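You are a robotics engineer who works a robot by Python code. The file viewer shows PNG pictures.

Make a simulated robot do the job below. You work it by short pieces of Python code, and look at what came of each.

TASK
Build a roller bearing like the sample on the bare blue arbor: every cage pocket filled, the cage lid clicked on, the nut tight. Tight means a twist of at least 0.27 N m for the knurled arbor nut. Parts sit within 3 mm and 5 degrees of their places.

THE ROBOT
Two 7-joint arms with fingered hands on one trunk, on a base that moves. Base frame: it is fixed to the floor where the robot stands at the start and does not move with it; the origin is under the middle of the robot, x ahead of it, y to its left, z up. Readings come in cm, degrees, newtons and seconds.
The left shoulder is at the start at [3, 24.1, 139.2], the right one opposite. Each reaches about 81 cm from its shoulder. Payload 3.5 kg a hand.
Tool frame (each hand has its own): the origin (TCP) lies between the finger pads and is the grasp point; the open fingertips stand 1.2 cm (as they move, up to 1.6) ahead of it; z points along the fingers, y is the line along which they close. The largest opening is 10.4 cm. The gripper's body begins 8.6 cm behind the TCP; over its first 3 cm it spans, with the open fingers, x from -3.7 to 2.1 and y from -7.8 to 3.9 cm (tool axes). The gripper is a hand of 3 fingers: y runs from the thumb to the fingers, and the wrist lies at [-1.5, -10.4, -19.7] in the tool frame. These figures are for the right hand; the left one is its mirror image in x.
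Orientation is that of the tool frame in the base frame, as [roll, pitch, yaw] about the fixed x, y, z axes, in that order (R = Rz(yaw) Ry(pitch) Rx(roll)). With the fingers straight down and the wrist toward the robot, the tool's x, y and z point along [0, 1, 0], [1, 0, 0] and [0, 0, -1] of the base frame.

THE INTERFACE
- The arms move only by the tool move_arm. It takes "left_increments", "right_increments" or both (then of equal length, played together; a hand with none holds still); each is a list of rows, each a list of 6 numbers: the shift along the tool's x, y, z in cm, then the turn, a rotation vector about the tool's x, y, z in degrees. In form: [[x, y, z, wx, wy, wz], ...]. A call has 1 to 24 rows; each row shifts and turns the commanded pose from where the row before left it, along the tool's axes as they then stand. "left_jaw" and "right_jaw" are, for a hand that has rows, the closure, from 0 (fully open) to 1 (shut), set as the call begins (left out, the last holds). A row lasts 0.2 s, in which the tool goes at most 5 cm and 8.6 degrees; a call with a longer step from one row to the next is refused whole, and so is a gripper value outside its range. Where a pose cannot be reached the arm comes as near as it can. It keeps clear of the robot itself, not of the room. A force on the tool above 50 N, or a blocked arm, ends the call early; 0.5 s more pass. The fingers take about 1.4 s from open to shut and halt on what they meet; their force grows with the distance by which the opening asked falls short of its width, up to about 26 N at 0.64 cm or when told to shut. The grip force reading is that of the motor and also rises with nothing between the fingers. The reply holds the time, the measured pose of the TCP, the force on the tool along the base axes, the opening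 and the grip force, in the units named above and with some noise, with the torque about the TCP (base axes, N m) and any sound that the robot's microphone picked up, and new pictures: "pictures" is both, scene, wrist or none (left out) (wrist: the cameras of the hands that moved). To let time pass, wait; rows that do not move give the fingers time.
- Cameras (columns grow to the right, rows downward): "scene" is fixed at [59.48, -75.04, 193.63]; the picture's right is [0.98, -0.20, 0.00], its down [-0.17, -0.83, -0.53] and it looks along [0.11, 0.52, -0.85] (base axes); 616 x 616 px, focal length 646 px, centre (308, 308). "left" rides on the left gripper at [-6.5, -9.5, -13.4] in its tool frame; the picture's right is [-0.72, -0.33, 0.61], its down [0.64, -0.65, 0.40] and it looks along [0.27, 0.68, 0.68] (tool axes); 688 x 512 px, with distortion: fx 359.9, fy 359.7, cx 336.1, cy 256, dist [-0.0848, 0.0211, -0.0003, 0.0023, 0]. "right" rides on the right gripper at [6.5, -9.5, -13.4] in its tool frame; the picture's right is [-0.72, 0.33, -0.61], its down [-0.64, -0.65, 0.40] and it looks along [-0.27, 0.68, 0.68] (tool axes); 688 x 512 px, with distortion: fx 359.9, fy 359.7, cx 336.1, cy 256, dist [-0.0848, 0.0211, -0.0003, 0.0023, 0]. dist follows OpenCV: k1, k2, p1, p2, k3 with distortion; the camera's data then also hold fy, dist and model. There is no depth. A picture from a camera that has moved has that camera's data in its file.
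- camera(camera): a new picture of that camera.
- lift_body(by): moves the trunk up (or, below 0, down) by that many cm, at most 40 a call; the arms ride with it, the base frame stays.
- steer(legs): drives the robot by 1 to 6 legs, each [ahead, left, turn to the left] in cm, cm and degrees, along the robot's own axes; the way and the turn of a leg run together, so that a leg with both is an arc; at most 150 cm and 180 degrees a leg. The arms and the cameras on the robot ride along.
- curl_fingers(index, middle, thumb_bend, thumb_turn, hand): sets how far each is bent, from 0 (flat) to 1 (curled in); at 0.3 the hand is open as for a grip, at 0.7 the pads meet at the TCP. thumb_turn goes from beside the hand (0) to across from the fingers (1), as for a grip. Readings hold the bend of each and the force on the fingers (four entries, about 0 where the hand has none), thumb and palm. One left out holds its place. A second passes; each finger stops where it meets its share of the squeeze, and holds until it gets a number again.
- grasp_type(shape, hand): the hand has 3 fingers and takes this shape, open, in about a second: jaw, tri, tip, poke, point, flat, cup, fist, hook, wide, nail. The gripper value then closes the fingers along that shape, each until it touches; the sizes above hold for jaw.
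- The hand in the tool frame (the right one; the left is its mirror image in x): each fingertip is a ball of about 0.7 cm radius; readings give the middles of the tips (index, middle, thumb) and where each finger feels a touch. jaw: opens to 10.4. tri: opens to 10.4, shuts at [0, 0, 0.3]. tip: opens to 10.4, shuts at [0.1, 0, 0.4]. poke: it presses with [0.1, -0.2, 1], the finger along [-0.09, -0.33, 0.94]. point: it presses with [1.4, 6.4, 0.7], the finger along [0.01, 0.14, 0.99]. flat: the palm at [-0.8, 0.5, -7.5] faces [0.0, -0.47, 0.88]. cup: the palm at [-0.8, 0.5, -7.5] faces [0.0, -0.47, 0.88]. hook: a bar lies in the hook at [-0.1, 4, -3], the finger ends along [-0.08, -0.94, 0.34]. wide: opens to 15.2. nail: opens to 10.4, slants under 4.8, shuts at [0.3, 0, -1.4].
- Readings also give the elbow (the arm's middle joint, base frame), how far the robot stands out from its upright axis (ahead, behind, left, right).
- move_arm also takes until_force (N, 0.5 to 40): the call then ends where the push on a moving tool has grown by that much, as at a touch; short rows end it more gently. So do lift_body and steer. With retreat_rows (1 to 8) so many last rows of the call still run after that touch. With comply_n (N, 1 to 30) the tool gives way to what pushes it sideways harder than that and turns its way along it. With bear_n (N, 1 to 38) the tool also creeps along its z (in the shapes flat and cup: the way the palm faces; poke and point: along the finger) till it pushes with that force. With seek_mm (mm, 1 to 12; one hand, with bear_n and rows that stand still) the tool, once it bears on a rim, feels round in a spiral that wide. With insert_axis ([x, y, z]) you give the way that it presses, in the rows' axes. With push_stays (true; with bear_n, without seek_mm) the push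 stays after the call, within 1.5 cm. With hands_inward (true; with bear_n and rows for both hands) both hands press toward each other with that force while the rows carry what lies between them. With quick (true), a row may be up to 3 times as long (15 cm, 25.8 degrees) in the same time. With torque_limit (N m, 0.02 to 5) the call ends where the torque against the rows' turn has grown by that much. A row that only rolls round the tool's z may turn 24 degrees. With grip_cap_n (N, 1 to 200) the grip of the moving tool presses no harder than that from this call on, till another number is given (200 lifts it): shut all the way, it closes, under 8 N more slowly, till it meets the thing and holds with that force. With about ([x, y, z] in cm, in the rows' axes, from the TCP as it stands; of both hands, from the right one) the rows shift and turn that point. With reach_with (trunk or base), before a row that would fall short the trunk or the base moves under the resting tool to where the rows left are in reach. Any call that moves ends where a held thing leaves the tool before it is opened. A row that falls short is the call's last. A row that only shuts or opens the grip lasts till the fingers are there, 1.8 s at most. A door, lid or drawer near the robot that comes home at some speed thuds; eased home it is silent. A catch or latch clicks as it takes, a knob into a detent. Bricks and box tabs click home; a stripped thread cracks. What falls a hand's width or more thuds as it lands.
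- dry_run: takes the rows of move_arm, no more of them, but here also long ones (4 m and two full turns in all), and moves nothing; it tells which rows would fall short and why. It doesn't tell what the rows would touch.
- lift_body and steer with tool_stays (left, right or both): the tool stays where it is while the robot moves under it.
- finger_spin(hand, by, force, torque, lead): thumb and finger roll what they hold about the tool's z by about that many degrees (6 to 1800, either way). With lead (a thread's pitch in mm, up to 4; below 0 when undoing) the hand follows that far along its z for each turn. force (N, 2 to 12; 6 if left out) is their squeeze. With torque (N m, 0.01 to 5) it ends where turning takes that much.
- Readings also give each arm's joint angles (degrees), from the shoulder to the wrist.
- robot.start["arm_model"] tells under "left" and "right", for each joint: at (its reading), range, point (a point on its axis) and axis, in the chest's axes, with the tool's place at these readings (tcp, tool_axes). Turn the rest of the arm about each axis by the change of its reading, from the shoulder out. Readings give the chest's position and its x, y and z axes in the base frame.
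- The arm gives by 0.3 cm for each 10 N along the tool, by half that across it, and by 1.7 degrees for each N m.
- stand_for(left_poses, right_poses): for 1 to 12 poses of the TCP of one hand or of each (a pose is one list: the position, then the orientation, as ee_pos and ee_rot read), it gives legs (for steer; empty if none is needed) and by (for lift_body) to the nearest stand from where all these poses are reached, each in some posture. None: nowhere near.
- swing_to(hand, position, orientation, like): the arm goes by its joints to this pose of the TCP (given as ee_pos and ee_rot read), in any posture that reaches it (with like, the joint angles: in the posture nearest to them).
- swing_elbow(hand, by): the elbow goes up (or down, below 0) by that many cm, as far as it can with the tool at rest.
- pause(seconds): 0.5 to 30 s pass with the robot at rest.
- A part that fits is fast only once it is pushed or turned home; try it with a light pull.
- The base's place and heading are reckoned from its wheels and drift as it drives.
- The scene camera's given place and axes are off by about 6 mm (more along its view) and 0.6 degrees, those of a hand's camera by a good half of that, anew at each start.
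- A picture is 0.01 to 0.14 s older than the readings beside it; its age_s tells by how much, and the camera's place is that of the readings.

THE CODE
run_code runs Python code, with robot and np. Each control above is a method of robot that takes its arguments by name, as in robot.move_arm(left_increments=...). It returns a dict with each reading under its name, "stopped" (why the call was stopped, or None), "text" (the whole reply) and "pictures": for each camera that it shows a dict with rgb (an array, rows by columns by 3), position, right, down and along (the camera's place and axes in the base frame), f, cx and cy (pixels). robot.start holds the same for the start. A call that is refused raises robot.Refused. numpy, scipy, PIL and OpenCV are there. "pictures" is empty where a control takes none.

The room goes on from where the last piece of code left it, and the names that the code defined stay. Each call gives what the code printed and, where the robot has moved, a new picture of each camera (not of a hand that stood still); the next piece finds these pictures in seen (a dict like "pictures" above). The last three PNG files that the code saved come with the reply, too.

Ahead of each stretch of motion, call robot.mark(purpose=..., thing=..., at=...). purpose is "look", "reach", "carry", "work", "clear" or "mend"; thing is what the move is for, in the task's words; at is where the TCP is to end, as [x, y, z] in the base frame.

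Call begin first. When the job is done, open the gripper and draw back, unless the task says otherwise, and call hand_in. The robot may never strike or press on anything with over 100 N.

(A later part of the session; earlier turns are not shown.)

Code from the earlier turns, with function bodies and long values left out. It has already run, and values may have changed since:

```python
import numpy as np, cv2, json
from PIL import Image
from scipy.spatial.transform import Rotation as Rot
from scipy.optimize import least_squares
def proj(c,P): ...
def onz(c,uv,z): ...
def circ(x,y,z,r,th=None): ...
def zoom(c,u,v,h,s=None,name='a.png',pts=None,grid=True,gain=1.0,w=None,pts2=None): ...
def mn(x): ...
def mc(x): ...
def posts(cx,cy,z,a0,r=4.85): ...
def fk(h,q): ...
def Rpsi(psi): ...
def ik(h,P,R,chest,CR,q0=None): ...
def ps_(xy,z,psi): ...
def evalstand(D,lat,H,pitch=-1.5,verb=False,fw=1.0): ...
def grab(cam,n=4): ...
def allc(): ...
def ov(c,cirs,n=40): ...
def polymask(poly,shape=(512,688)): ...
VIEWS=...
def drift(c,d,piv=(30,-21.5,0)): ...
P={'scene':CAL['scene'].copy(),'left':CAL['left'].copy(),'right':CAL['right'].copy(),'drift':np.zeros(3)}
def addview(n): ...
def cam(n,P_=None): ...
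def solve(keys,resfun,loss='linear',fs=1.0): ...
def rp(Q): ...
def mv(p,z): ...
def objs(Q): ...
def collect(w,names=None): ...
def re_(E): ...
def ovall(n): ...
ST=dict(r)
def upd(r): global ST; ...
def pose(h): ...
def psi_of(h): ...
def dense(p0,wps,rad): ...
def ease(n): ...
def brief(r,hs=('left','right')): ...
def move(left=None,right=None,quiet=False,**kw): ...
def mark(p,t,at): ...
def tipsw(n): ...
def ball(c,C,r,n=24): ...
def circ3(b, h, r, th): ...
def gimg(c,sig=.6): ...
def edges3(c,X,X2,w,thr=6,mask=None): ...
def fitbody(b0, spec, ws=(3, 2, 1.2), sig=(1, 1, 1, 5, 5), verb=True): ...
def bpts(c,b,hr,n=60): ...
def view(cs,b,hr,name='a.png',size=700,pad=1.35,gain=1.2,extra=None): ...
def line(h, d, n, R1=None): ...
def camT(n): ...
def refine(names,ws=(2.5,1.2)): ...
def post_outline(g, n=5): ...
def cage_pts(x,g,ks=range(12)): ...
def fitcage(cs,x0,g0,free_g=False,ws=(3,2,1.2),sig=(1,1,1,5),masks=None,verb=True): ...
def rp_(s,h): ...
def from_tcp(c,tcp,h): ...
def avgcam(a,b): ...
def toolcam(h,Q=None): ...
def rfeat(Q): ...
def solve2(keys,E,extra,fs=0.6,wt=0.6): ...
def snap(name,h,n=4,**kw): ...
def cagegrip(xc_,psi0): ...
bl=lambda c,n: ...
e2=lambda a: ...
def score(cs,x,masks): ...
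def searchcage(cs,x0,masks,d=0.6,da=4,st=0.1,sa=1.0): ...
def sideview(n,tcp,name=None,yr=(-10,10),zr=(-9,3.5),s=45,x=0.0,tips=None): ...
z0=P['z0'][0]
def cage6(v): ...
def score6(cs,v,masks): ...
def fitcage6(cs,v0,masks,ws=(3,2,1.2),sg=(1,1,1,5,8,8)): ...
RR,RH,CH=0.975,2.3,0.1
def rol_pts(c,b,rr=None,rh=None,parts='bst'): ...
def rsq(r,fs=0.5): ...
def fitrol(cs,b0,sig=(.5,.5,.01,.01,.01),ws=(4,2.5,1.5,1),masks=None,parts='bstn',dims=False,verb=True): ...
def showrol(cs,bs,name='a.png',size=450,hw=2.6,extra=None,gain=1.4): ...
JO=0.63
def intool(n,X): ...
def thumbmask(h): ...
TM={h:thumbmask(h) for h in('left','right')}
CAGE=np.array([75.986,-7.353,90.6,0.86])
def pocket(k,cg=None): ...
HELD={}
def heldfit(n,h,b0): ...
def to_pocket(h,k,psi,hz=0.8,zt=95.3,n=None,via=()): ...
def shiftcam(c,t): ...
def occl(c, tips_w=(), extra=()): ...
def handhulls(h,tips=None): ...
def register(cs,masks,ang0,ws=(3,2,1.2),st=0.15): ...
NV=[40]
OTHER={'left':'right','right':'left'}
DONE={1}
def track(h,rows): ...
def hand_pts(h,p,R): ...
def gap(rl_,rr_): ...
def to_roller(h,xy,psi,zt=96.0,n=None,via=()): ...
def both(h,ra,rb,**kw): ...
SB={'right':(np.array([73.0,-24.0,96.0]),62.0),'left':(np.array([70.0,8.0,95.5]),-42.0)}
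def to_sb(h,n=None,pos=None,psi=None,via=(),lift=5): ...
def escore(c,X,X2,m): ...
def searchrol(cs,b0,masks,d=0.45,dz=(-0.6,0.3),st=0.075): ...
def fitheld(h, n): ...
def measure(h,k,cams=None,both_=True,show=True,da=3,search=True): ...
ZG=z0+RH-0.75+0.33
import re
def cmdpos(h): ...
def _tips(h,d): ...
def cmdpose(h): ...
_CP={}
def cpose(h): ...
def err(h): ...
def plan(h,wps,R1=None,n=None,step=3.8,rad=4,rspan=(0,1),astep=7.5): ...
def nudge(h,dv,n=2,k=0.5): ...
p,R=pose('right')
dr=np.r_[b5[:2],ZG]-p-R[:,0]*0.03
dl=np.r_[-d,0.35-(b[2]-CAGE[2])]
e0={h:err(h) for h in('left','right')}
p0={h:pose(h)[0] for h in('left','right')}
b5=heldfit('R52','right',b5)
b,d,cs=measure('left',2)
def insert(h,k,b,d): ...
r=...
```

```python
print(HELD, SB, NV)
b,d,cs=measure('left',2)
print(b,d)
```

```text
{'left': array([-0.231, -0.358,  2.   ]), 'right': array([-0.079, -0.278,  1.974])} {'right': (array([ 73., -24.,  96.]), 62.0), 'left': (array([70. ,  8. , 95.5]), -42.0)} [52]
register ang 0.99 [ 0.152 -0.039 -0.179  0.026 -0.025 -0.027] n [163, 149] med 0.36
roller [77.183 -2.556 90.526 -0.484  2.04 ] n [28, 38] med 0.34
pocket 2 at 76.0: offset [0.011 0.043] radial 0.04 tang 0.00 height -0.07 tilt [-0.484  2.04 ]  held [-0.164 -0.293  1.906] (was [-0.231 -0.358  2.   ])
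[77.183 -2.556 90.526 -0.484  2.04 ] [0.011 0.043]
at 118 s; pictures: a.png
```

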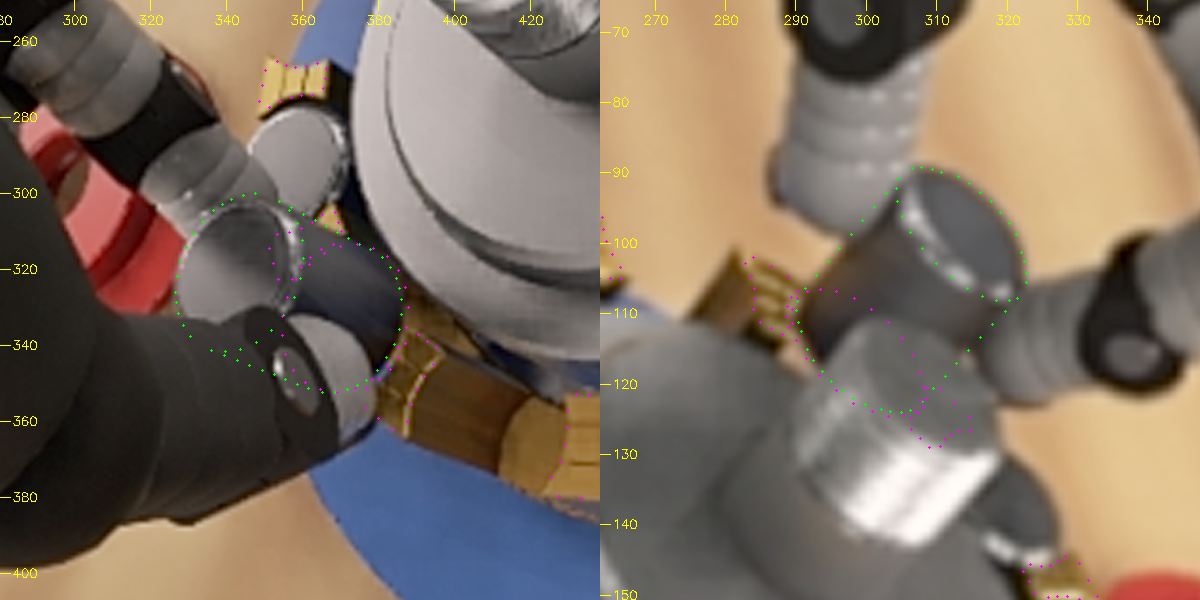

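```python
print(err('left'), pose('left')[0], cpose('left')[0])
r=insert('left',2,b,d)
print(err('left'))
```

```text
[-0.086  0.034 -0.08 ] [77.37 -2.47 92.61] [77.456 -2.504 92.69 ]
insert left asked [-0.036 -0.033 -0.602] got [ 0.16 -0.16 -0.04] F [-0.9, 0.2, -0.9] stopped in row 5 (left hand): the force on the tool changed by as much as was asked; the commanded pose now lies on the row's line, as far along as the tool got
[ 0.143 -0.091  0.036]
at 120 s; pictures: scene
```

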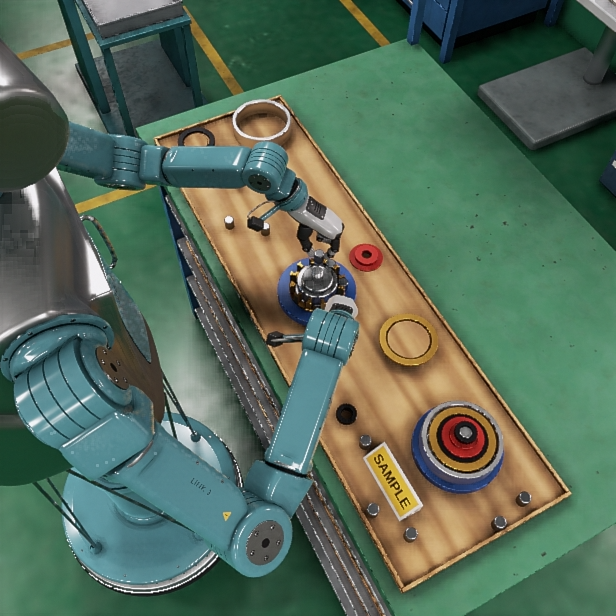

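```python
b,d,cs=measure('left',2)
r=LAST if 'LAST' in globals() else None
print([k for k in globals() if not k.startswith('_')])
```

```text
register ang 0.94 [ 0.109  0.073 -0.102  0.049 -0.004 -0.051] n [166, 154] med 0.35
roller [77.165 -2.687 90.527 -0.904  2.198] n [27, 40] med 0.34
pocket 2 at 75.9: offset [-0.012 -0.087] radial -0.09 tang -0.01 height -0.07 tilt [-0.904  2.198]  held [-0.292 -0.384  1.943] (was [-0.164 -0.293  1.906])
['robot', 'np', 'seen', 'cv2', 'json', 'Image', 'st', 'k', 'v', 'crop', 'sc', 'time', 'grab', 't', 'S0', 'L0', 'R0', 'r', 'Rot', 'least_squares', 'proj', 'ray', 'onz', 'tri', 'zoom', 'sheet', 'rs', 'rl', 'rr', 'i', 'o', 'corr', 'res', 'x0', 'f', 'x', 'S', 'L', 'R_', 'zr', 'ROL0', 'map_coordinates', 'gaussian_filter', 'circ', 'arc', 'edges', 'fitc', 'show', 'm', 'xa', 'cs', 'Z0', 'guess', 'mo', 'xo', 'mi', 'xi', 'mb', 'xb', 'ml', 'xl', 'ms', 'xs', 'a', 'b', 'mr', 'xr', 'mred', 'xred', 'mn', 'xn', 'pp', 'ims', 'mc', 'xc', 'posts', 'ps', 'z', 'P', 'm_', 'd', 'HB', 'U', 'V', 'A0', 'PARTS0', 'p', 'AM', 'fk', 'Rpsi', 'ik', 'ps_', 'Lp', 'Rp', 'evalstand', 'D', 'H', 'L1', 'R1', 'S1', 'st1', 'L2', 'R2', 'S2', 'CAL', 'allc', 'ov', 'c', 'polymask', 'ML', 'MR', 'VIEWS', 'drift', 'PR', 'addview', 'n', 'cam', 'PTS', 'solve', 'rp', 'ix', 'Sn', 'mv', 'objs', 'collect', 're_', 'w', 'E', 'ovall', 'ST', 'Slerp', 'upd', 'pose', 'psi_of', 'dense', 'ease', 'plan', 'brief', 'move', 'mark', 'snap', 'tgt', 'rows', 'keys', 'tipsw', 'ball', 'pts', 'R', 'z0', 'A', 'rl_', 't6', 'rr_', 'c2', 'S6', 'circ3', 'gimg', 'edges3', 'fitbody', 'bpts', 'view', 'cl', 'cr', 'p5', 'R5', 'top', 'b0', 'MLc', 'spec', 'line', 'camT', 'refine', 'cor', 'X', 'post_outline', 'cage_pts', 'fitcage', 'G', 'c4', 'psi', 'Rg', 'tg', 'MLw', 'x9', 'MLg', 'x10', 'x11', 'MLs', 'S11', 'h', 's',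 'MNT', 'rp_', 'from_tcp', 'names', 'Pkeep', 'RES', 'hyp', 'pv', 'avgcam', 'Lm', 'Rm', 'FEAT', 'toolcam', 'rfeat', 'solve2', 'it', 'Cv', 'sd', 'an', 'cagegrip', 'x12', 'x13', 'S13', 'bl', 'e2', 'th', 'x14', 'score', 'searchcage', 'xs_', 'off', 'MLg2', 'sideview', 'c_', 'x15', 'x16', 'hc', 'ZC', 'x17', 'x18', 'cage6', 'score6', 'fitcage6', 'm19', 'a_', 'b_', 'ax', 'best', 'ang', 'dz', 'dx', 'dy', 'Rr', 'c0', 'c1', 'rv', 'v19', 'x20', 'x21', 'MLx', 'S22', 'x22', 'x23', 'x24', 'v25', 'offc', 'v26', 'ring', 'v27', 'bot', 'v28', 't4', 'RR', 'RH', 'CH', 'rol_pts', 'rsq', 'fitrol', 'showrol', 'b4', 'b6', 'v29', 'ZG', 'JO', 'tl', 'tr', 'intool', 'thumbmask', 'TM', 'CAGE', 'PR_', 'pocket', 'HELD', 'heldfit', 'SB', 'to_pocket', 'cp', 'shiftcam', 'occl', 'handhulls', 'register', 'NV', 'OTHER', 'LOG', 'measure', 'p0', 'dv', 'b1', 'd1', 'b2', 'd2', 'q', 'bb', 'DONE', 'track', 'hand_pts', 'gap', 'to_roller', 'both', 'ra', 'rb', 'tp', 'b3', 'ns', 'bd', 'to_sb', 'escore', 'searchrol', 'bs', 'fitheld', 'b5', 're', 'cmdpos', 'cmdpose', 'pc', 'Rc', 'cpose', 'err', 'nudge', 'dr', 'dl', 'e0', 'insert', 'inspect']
at 120 s; pictures: a.png
```

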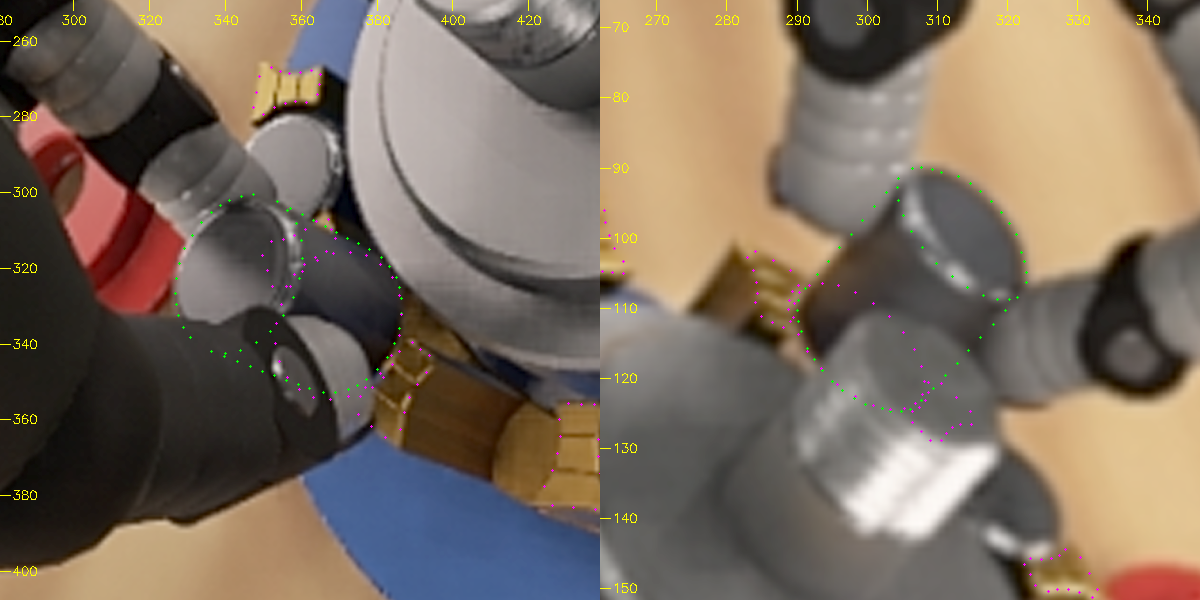

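```python
h='left';p0=pose(h)[0]
mark('carry','roller',p0+[0,0.1,-0.7])
rows=np.vstack([line(h,np.r_[0.10*e2(85),0],2),np.zeros((3,6))])
r=move(left=rows,bear_n=3)
print(pose(h)[0]-p0, err(h))
```

```text
t 121.0 stopped: None
  left [77.51 -2.53 91.94] rot [-179.9, 0.2, 67.9] F [-0.8, -0.8, -0.5] T [0.0, 0.04, 0.0] w 1.44 gf 11.0 ff [10.5, 0.0, 0.0, 0.0, 11.1, 0.1]
     tips [[-0.15, 1.25, 0.36], [0.81, -0.16, -5.93], [-0.07, -1.71, 0.28]] q [38.2, 14.6, -44.0, 89.7, 31.3, -68.2, 4.9] el [43.11, 13.69, 106.77]
  > left_mean force: [-0.95, -0.03, -0.35]
  > left_touch: [[-0.1, 0.75, 0.35], -, [0.01, -1.24, 0.3]]
  > right_mean force: [-0.12, 0.38, -0.41]
  > right_touch: [[-0.02, 0.64, 0.42], -, [-0.08, -1.16, 0.33]]
  > left joints allow a turn about the tool's z of: [80.0, -90.0]
[-0.02  0.1  -0.63] [-0.     0.032 -0.038]
at 121 s; pictures: scene, left
```

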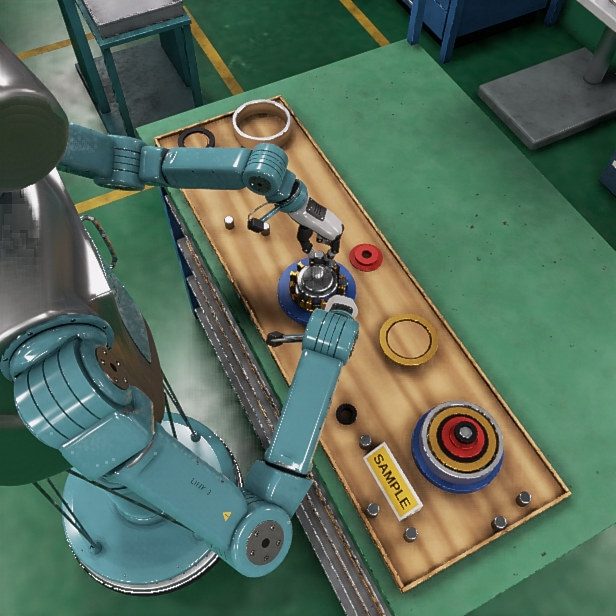

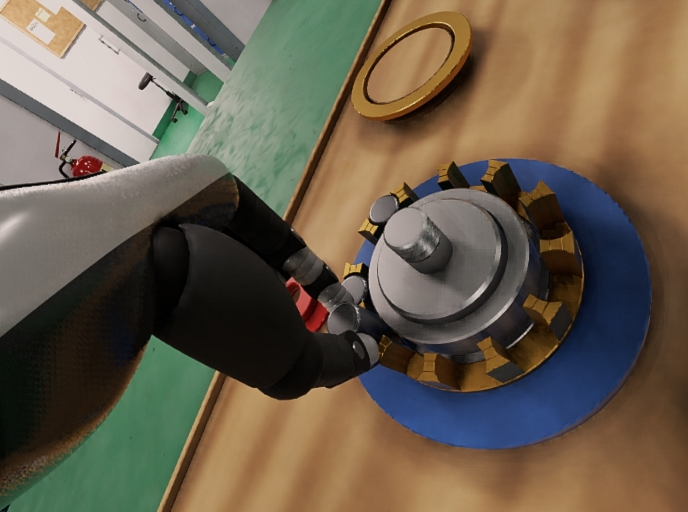

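```python
mark('clear','roller',pose('left')[0])
r=move(left=np.zeros((1,6)),left_jaw=JO,quiet=True);print(r['left_gripper_width'] if 'left_gripper_width' in r else [k for k in r if 'left' in k], r['text'][-300:])
c=snap('Lrel2','left',1)
q,a=pocket(2)
u=proj(c,np.r_[q,CAGE[2]][None])[0]
zoom(c,u[0],u[1],70,pts=circ(*q,CAGE[2],RR,np.linspace(0,6.28,24))).save('a.png') if hasattr(zoom(c,u[0],u[1],70),'save') else None
```

```text
3.84 low a turn about the tool's z of: [80.0, -90.0]
trunk travel left (down, up): [-39.6, 35.8]
robot x, y, heading: [30.13, -21.56, 17.0]
stands out: [55.5, 24.0, 37.0, 47.5]
chest position: [32.28, -20.65, 130.22]
chest axes: [[0.9532, 0.2956, -0.0634], [-0.2962, 0.9551, 0.0], [0.0606, 0.0188, 0.998]]
at 122 s; pictures: scene, left, a.png
```

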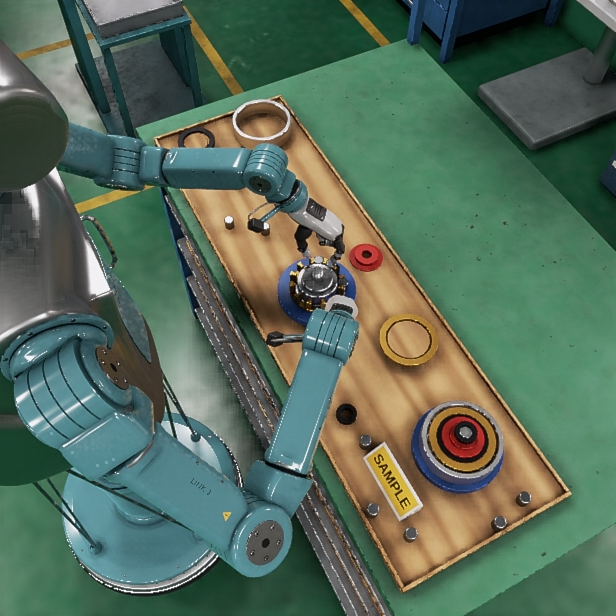

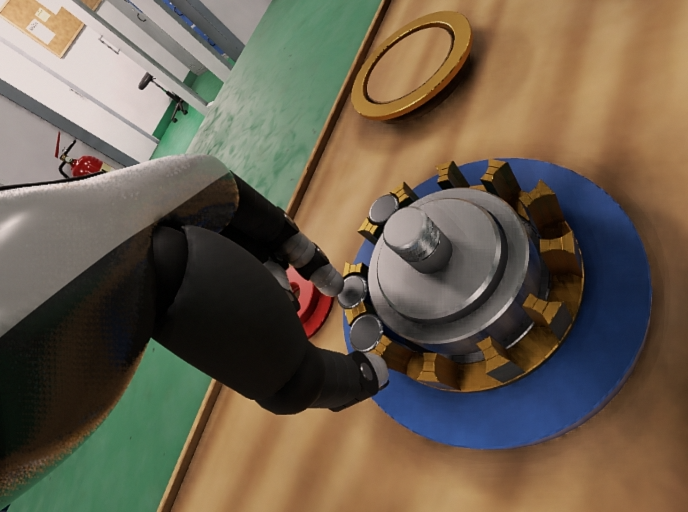

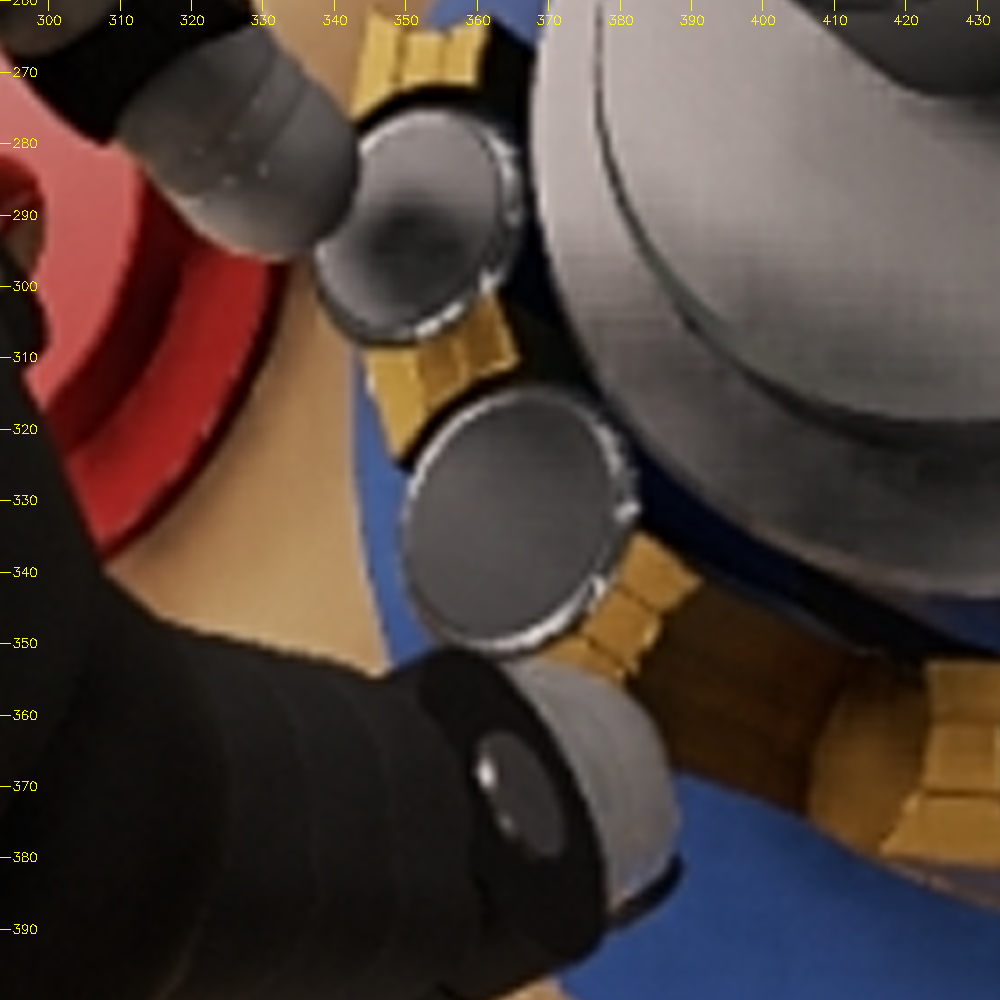

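```python
DONE.add(2)
print(P['r2'],P['r1'],P['r0'])
rl,tl=to_roller('left',P['r2'][:2],-22)
rr,tr=to_pocket('right',0,80)
n=max(len(rl),len(rr)); print(len(rl),len(rr))
rl,tl=to_roller('left',P['r2'][:2],-22,n=n); rr,tr=to_pocket('right',0,80,n=n-2)
rr=np.vstack([np.zeros((3,6)),rr]); print(gap(np.vstack([rl,np.zeros((1,6))]),rr).round(1))
print(robot.dry_run(left_increments=np.vstack([rl,np.zeros((1,6))]).tolist(),right_increments=rr.tolist())['text'][:400])
```

```text
[68.281  9.705] [61.098 12.732] [64.064 24.042]
9 9
[11.9 12.7 15.3 17.1 17.6 17.2 14.9 12.1 11.  10.9]
every row is in reach
left fingertips at the last pose, as now bent (base frame): [[70.8, 8.7, 87.3], [68.3, 10.6, 92.5], [65.8, 10.7, 87.4]]
right fingertips at the last pose, as now bent (base frame): [[80.9, -4.5, 92.9], [81.4, -6.1, 99.2], [80.4, -7.5, 93.0]]
at 122 s; pictures: scene
```

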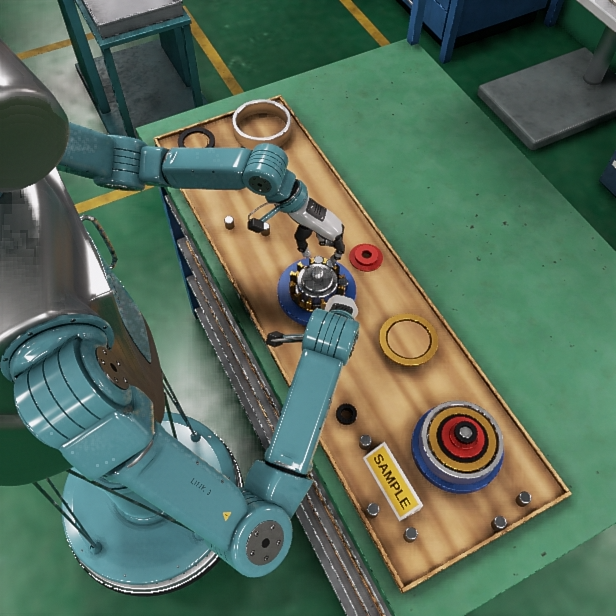

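```python
mark('reach','roller',tl)
r=both('left',rl,rr,quiet=True);print(r['stopped'],pose('left')[0],tl,pose('right')[0],tr)
def prefit(h,xy,show=True):
    NV[0]+=1;n=f'{h[0].upper()}{NV[0]}';c=snap(n,h,3)
    b0=np.r_[xy,z0,0,0]
    bs=searchrol([c],b0,[TM[h]],d=0.6,dz=(0,0))
    b=fitrol([c],bs,masks=[TM[h]],ws=(2,1.5,1))
    p,R=pose(h);o=R.T@(b[:3]-p);print('roller in tool',o)
    if show: showrol([c],[b],size=500,hw=4)
    return b,o
b,o=prefit('left',P['r2'][:2])
```

```text
gap 10.9 rows 9 10
None [68.24  9.75 87.57] [68.281  9.705 87.727] [80.61 -5.59 93.42] [80.668 -5.72  93.374]
roller [68.279  9.748 85.797 -0.     0.   ] n [22] med 0.3
roller in tool [0.016 0.04  1.773]
at 125 s; pictures: scene, right, left, a.png
```

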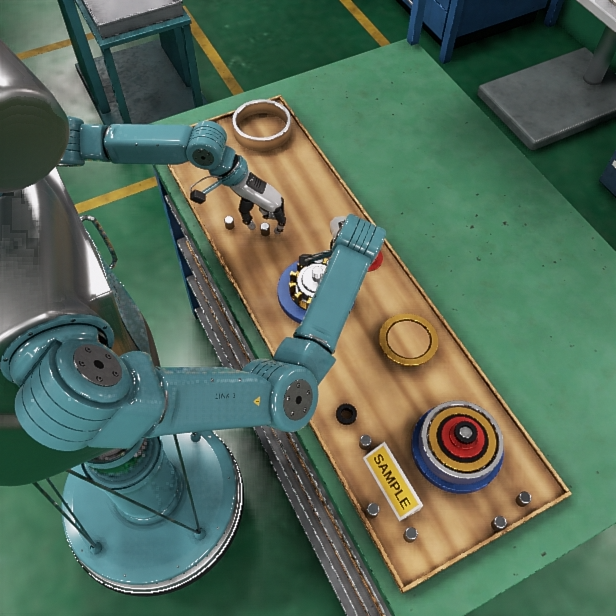

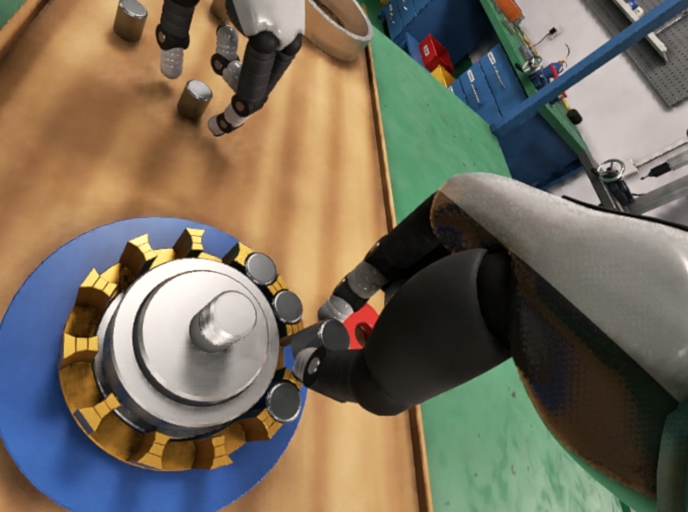

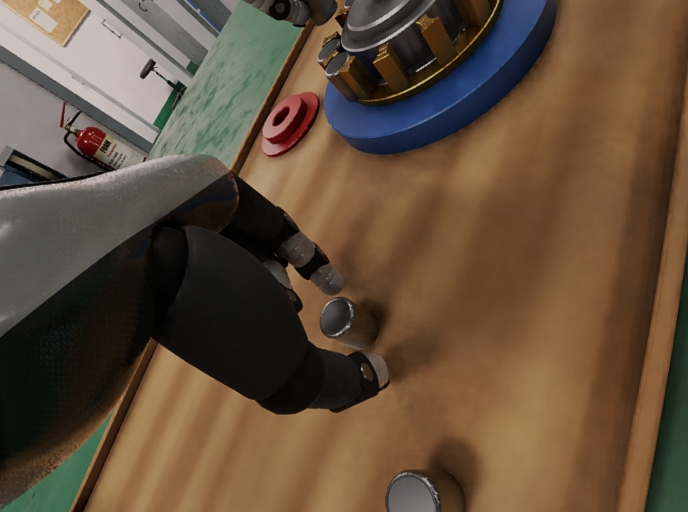

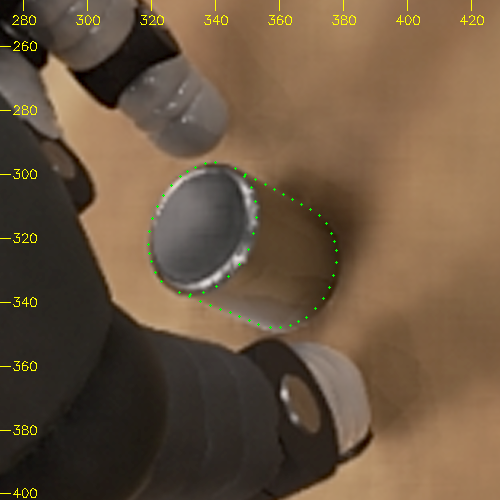

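```python
def pinch(h,b,cap=6,rows=None):
    mark('reach','roller',pose(h)[0])
    r=move(**{h:np.zeros((1,6)) if rows is None else rows,h+'_jaw':1.0},grip_cap_n=cap,quiet=True)
    print('pinch w',r[h+'_gripper_width'],'ff',r.get(h+'_finger_forces'),'tips',r[h+'_fingertips'])
    NV[0]+=1;n=f'{h[0].upper()}{NV[0]}';snap(n,h,3)
    bb=heldfit(n,h,b);print('shift',bb[:2]-b[:2])
    return r,bb
print([k for k in ST if k.startswith('left')])
r,bb=pinch('left',b)
assert 1.3<r['left_gripper_width']<2.0
rows=to_sb('left',pos=(70,8,95.5),psi=-42,lift=4)
mark('carry','roller',(70,8,95.5))
print('gap',gap(rows,np.zeros_like(rows)).min())
r=move(left=rows,quiet=True);print(r['stopped'],r['left_gripper_width'])
b,d,cs=measure('right',0)
```

```text
['left_ee_pos', 'left_ee_rot', 'left_ft_force', 'left_ft_torque', 'left_gripper_width', 'left_gripper_force', 'left_shape', 'left_bend', 'left_finger forces', 'left_fingertips', 'left_joint angles', 'left_elbow', "left joints allow a turn about the tool's z of", 'left_mean force', 'left_touch']
pinch w 1.32 ff None tips [[-0.18, 1.23, 0.4], [0.91, -0.35, -5.23], [-0.02, -1.8, 0.33]]
roller [68.096  9.735 85.797 -0.     0.   ] n [11] med 0.43
held left [-0.043 -0.133  1.784]
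shift [-0.183 -0.013]
gap 7.8
None 1.26
register ang 0.60 [ 0.073  0.162 -0.136  0.016  0.04  -0.059] n [177, 156] med 0.31
roller [80.655 -5.986 91.41  -1.287  1.662] n [24, 50] med 0.3
pocket 0 at 15.6: offset [-0.05  0.05] radial -0.03 tang 0.06 height 0.81 tilt [-1.287  1.662]  held [-0.076 -0.394  1.865] (was [-0.079 -0.278  1.974])
at 128 s; pictures: scene, left, a.png
```

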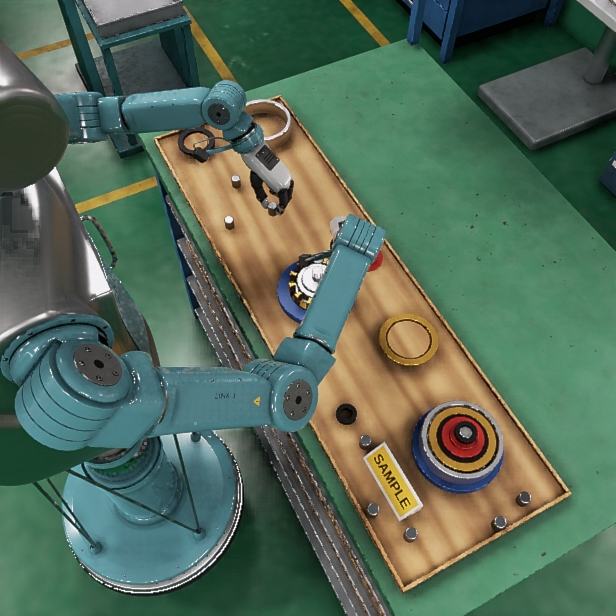

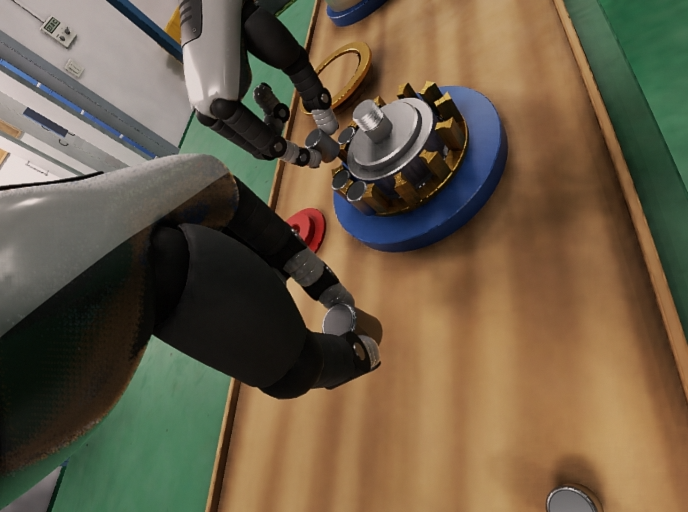

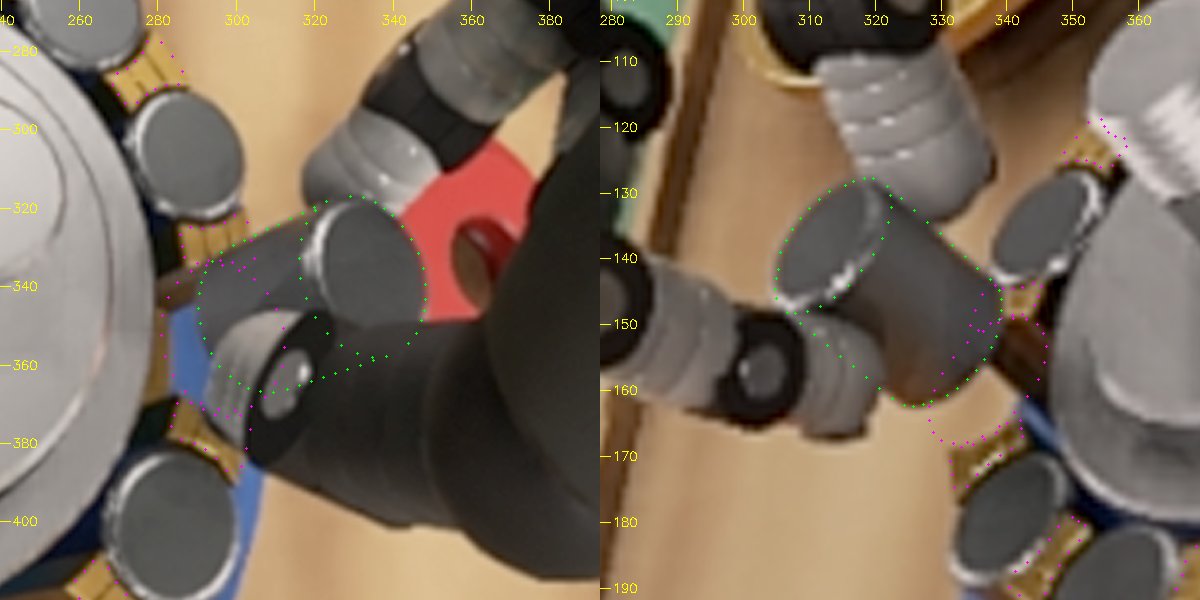

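```python
print(err('right'))
r=insert('right',0,b,d)
```

```text
[-0.147 -0.063  0.091]
insert right asked [ 0.006 -0.069 -1.445] got [ 0.07  0.05 -1.5 ] F [-0.9, 0.5, -1.1] None
at 130 s; pictures: scene, right
```

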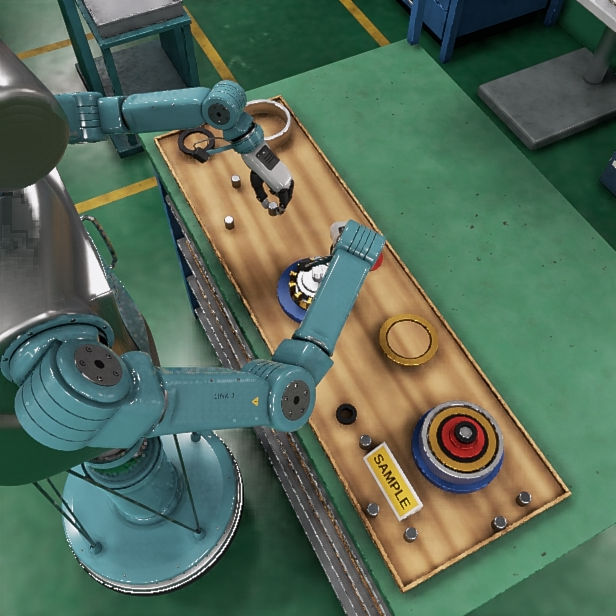

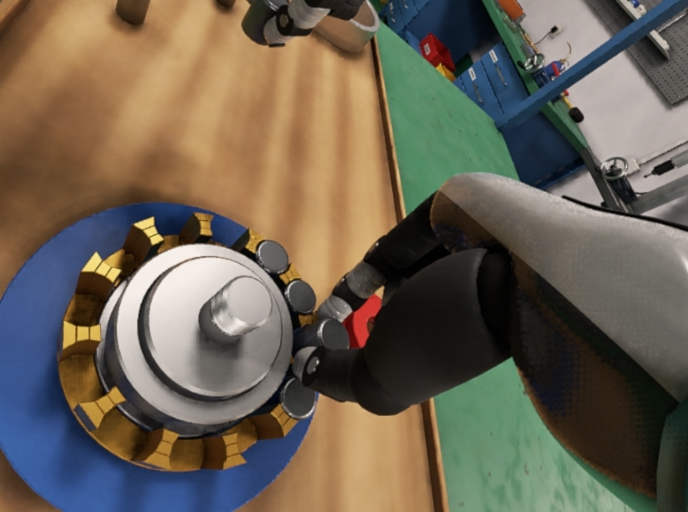

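```python
def release(h,k):
    mark('clear','roller',pose(h)[0])
    r=move(**{h:np.zeros((1,6)),h+'_jaw':JO},quiet=True);DONE.add(k)
    print('released',r[h+'_gripper_width'],[l for l in r['text'].split('\n') if 'sound' in l.lower() or 'heard' in l.lower()])
release('right',0)
cS=snap('Ssign','scene',3)
cen=np.array([79.0,-45.5,86.5]);ims=[]
for n in VIEWS:
    try:
        c=cam(n)
    except Exception as e: continue
    if (cen-c['position'])@c['along']<5: continue
    u=proj(c,cen[None])[0];H_,W_=c['rgb'].shape[:2]
    if 20<u[0]<W_-20 and 20<u[1]<H_-20: print(n,u.round(0),np.linalg.norm(cen-c['position']).round(0),c['position'].round(0))
u=proj(cS,cen[None])[0];zoom(cS,u[0],u[1],75);
```

```text
released 4.03 []
S [379. 474.] 114.0 [ 60. -76. 194.]
R0 [277. 187.] 65.0 [ 31. -44. 131.]
R1 [ 50. 340.] 45.0 [ 73. -54. 131.]
R2 [ 51. 315.] 37.0 [ 73. -54. 122.]
S11 [379. 474.] 114.0 [ 60. -76. 194.]
S13 [379. 474.] 114.0 [ 60. -76. 194.]
S22 [379. 474.] 114.0 [ 60. -76. 194.]
Ssign [379. 474.] 114.0 [ 60. -76. 194.]
at 131 s; pictures: scene, right, a.png
```

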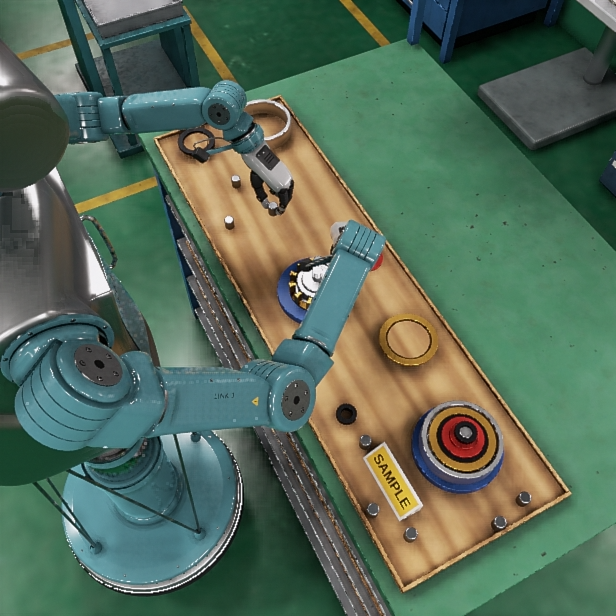

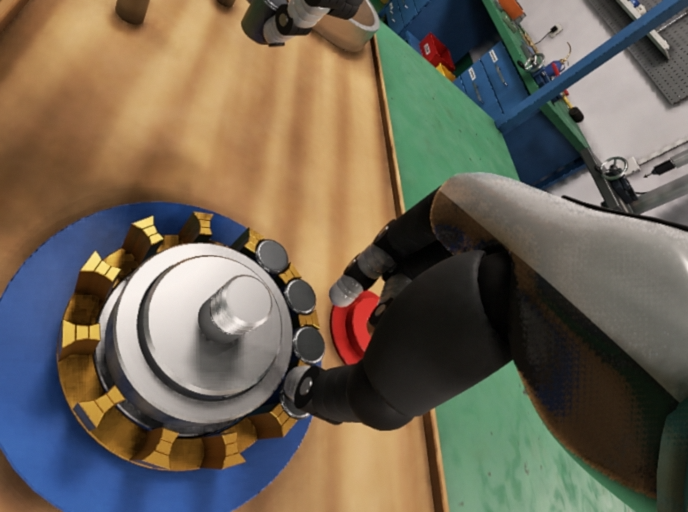

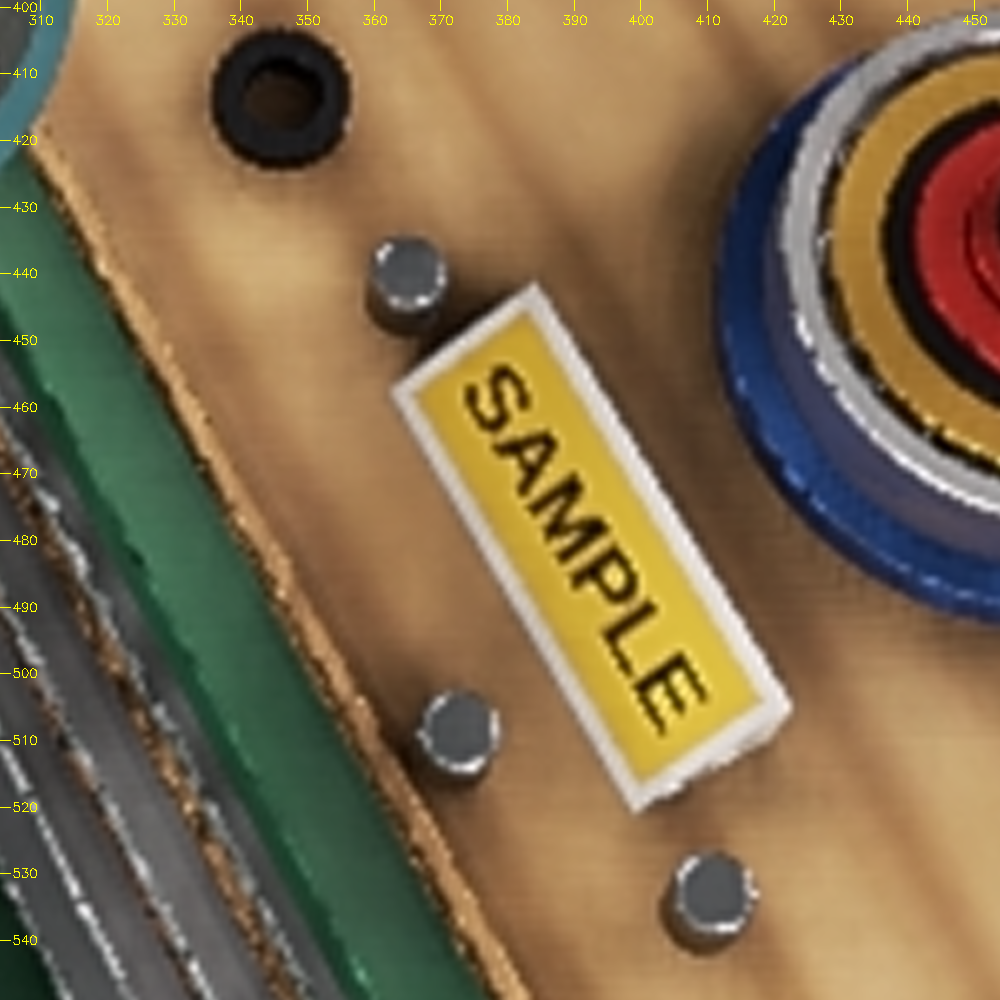

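```python
ims=[]
for n,hh in (('R2',95),('R0',50)):
    c=cam(n);u=proj(c,cen[None])[0]
    ims.append(zoom(c,u[0]+(25 if n=='R2' else 0),u[1],hh,s=800/(2*hh),name=None,gain=1.2)[:800,:800])
Image.fromarray(np.hstack(ims)).save('a.png')
```

```text
at 131 s; pictures: a.png
```

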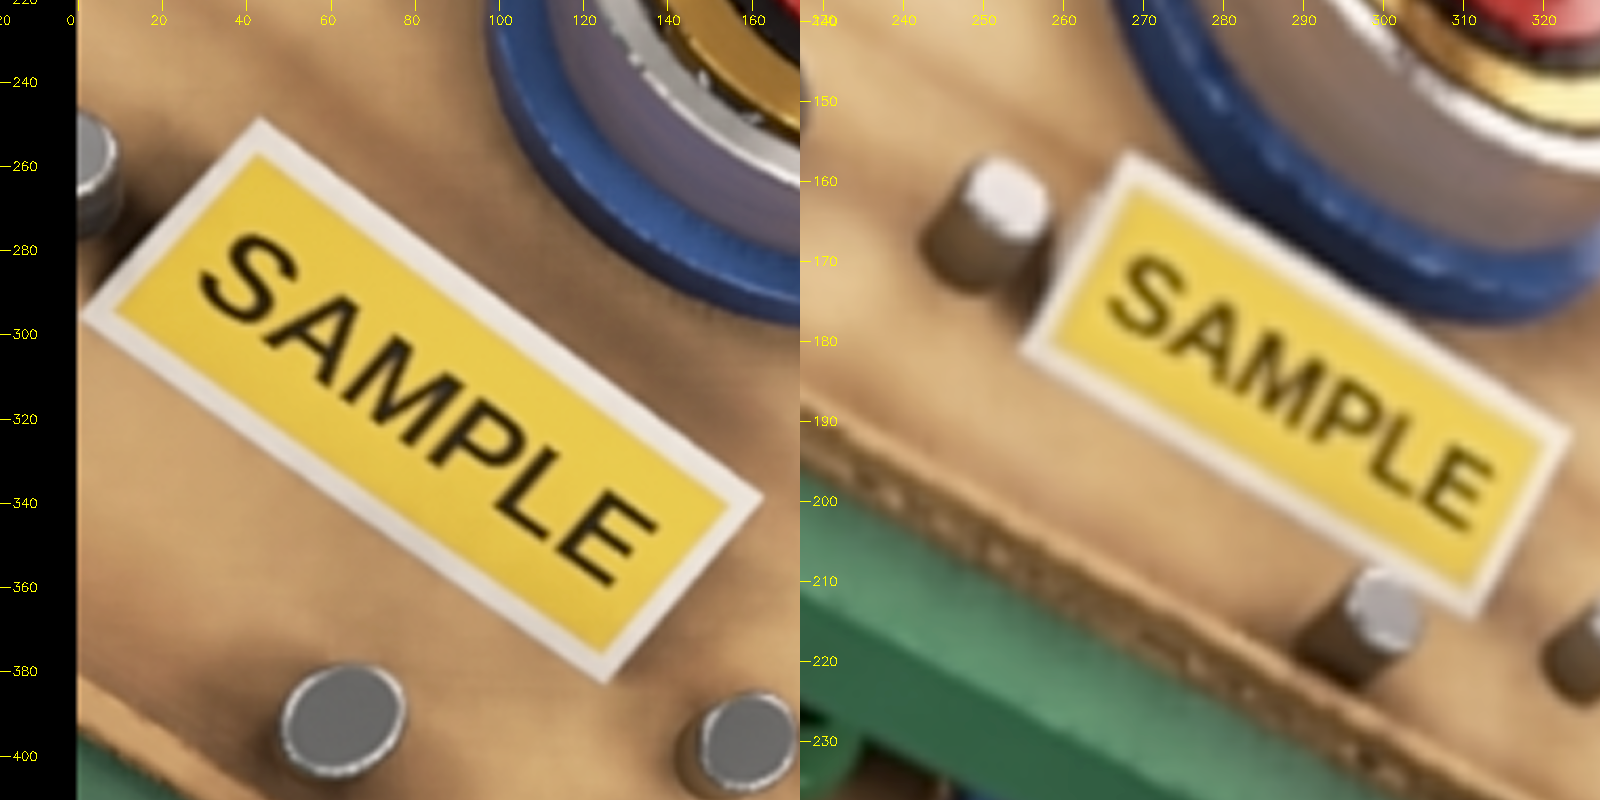

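```python
obs={'FL':[(362.5,457.3),(0.5,295.5),(254,181)],'BL':[(384.5,441.3),(43,248),(267.5,156)],'BR':[(423,505.5),(163,338.5),(324,191.5)],'FR':[(399.5,521),(125,383),(311.5,215)]}
cams=[cS,cam('R2'),cam('R0')];SIGN={}
for k,o in obs.items():
    f=least_squares(lambda X:np.concatenate([proj(c,X[None])[0]-u for c,u in zip(cams,o)]),cen)
    SIGN[k]=f.x;print(k,f.x,f.fun.round(1))
for k in ('r7','r8','r9','r10','r11','nut'): print(k,P[k])
```

```text
FL [ 77.123 -41.932  85.667] [ 0.3  0.1 -0.1 -0.2  0.2  0.4]
BL [ 80.953 -40.767  88.624] [-0.1 -0.2  0.  -0.   0.1  0.2]
BR [ 84.3   -52.419  88.77 ] [-0.3 -0.4  0.3  0.2 -0.2  0.1]
FR [ 80.46  -53.531  85.816] [-0.3  0.   0.2 -0.  -0.1 -0. ]
r7 [ 77.925 -39.735]
r8 [ 76.364 -51.27 ]
r9 [ 81.358 -56.129]
r10 [ 95.957 -57.167]
r11 [101.305 -54.164]
nut [ 76.019 -34.153   1.518   1.673]
at 131 s; pictures: none, as the robot has not moved
```

```python
zw=z0+1.2
fw=onz(cS,np.array([[310.5,418.5],[384,549]],float),zw);print(fw, np.degrees(np.arctan2(*(fw[0]-fw[1])[1::-1])))
e=e2(16.5)
print('front wall along e',fw[:,:2]@e,'r8',P['r8']@e,'r9',P['r9']@e,'r7',P['r7']@e)
zoom(cS,490,530,95);
```

```text
[[ 69.499 -33.757  86.997]
 [ 76.733 -57.516  86.997]] 106.93288133910946
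front wall along e [57.05  57.237] r8 58.65764953741129 r9 62.06608152910266 r7 63.430667661269766
at 131 s; pictures: a.png
```

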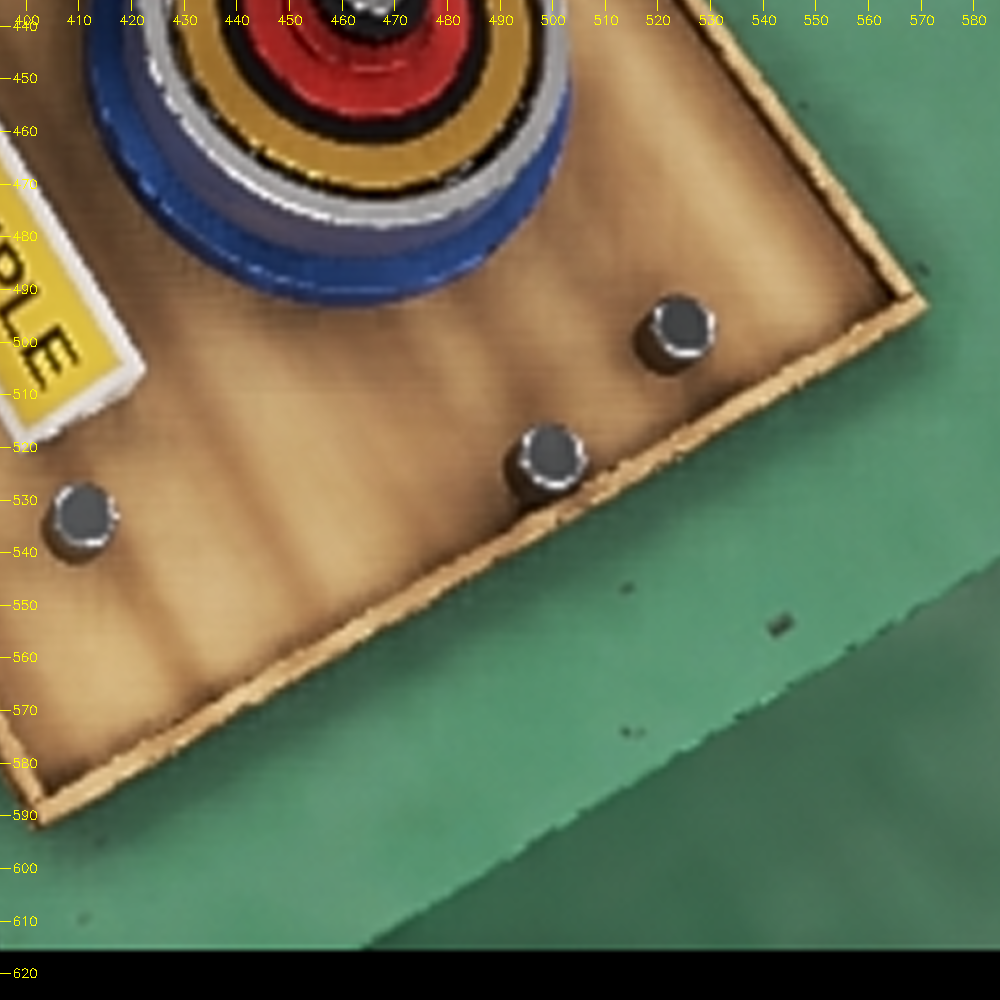

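```python
def swap(hp,xy,psi_r,k,psi_k,delay=3,via=(),viak=(),zt=96.0):
    hk=OTHER[hp]
    ra,ta=to_roller(hp,xy,psi_r,via=via,zt=zt);rb,tb=to_pocket(hk,k,psi_k,via=viak)
    n=max(len(ra),len(rb)+delay)
    ra,ta=to_roller(hp,xy,psi_r,via=via,n=n,zt=zt);rb,tb=to_pocket(hk,k,psi_k,via=viak,n=min(n-delay,len(rb)+2))
    rb=np.vstack([np.zeros((delay,6)),rb]);rb=np.vstack([rb,np.zeros((n-len(rb),6))])
    t=robot.dry_run(**{hp+'_increments':ra.tolist(),hk+'_increments':rb.tolist()})['text']
    assert t.startswith('every row is in reach'),t
    mark('reach','roller',ta)
    r=both(hp,ra,rb,quiet=True);print(r['stopped'],pose(hp)[0]-ta,pose(hk)[0]-tb,'w',r[hk+'_gripper_width'])
    return r
r=swap('right',P['r7'],45,3,-5)
b,o=prefit('right',P['r7'])
```

```text
gap 7.5 rows 14 14
None [-0.045 -0.075  0.003] [-0.074 -0.228  0.036] w 1.26
roller [ 77.963 -39.639  85.797   0.      0.   ] n [29] med 0.31
roller in tool [0.065 0.18  1.933]
at 135 s; pictures: scene, right, left, a.png
```

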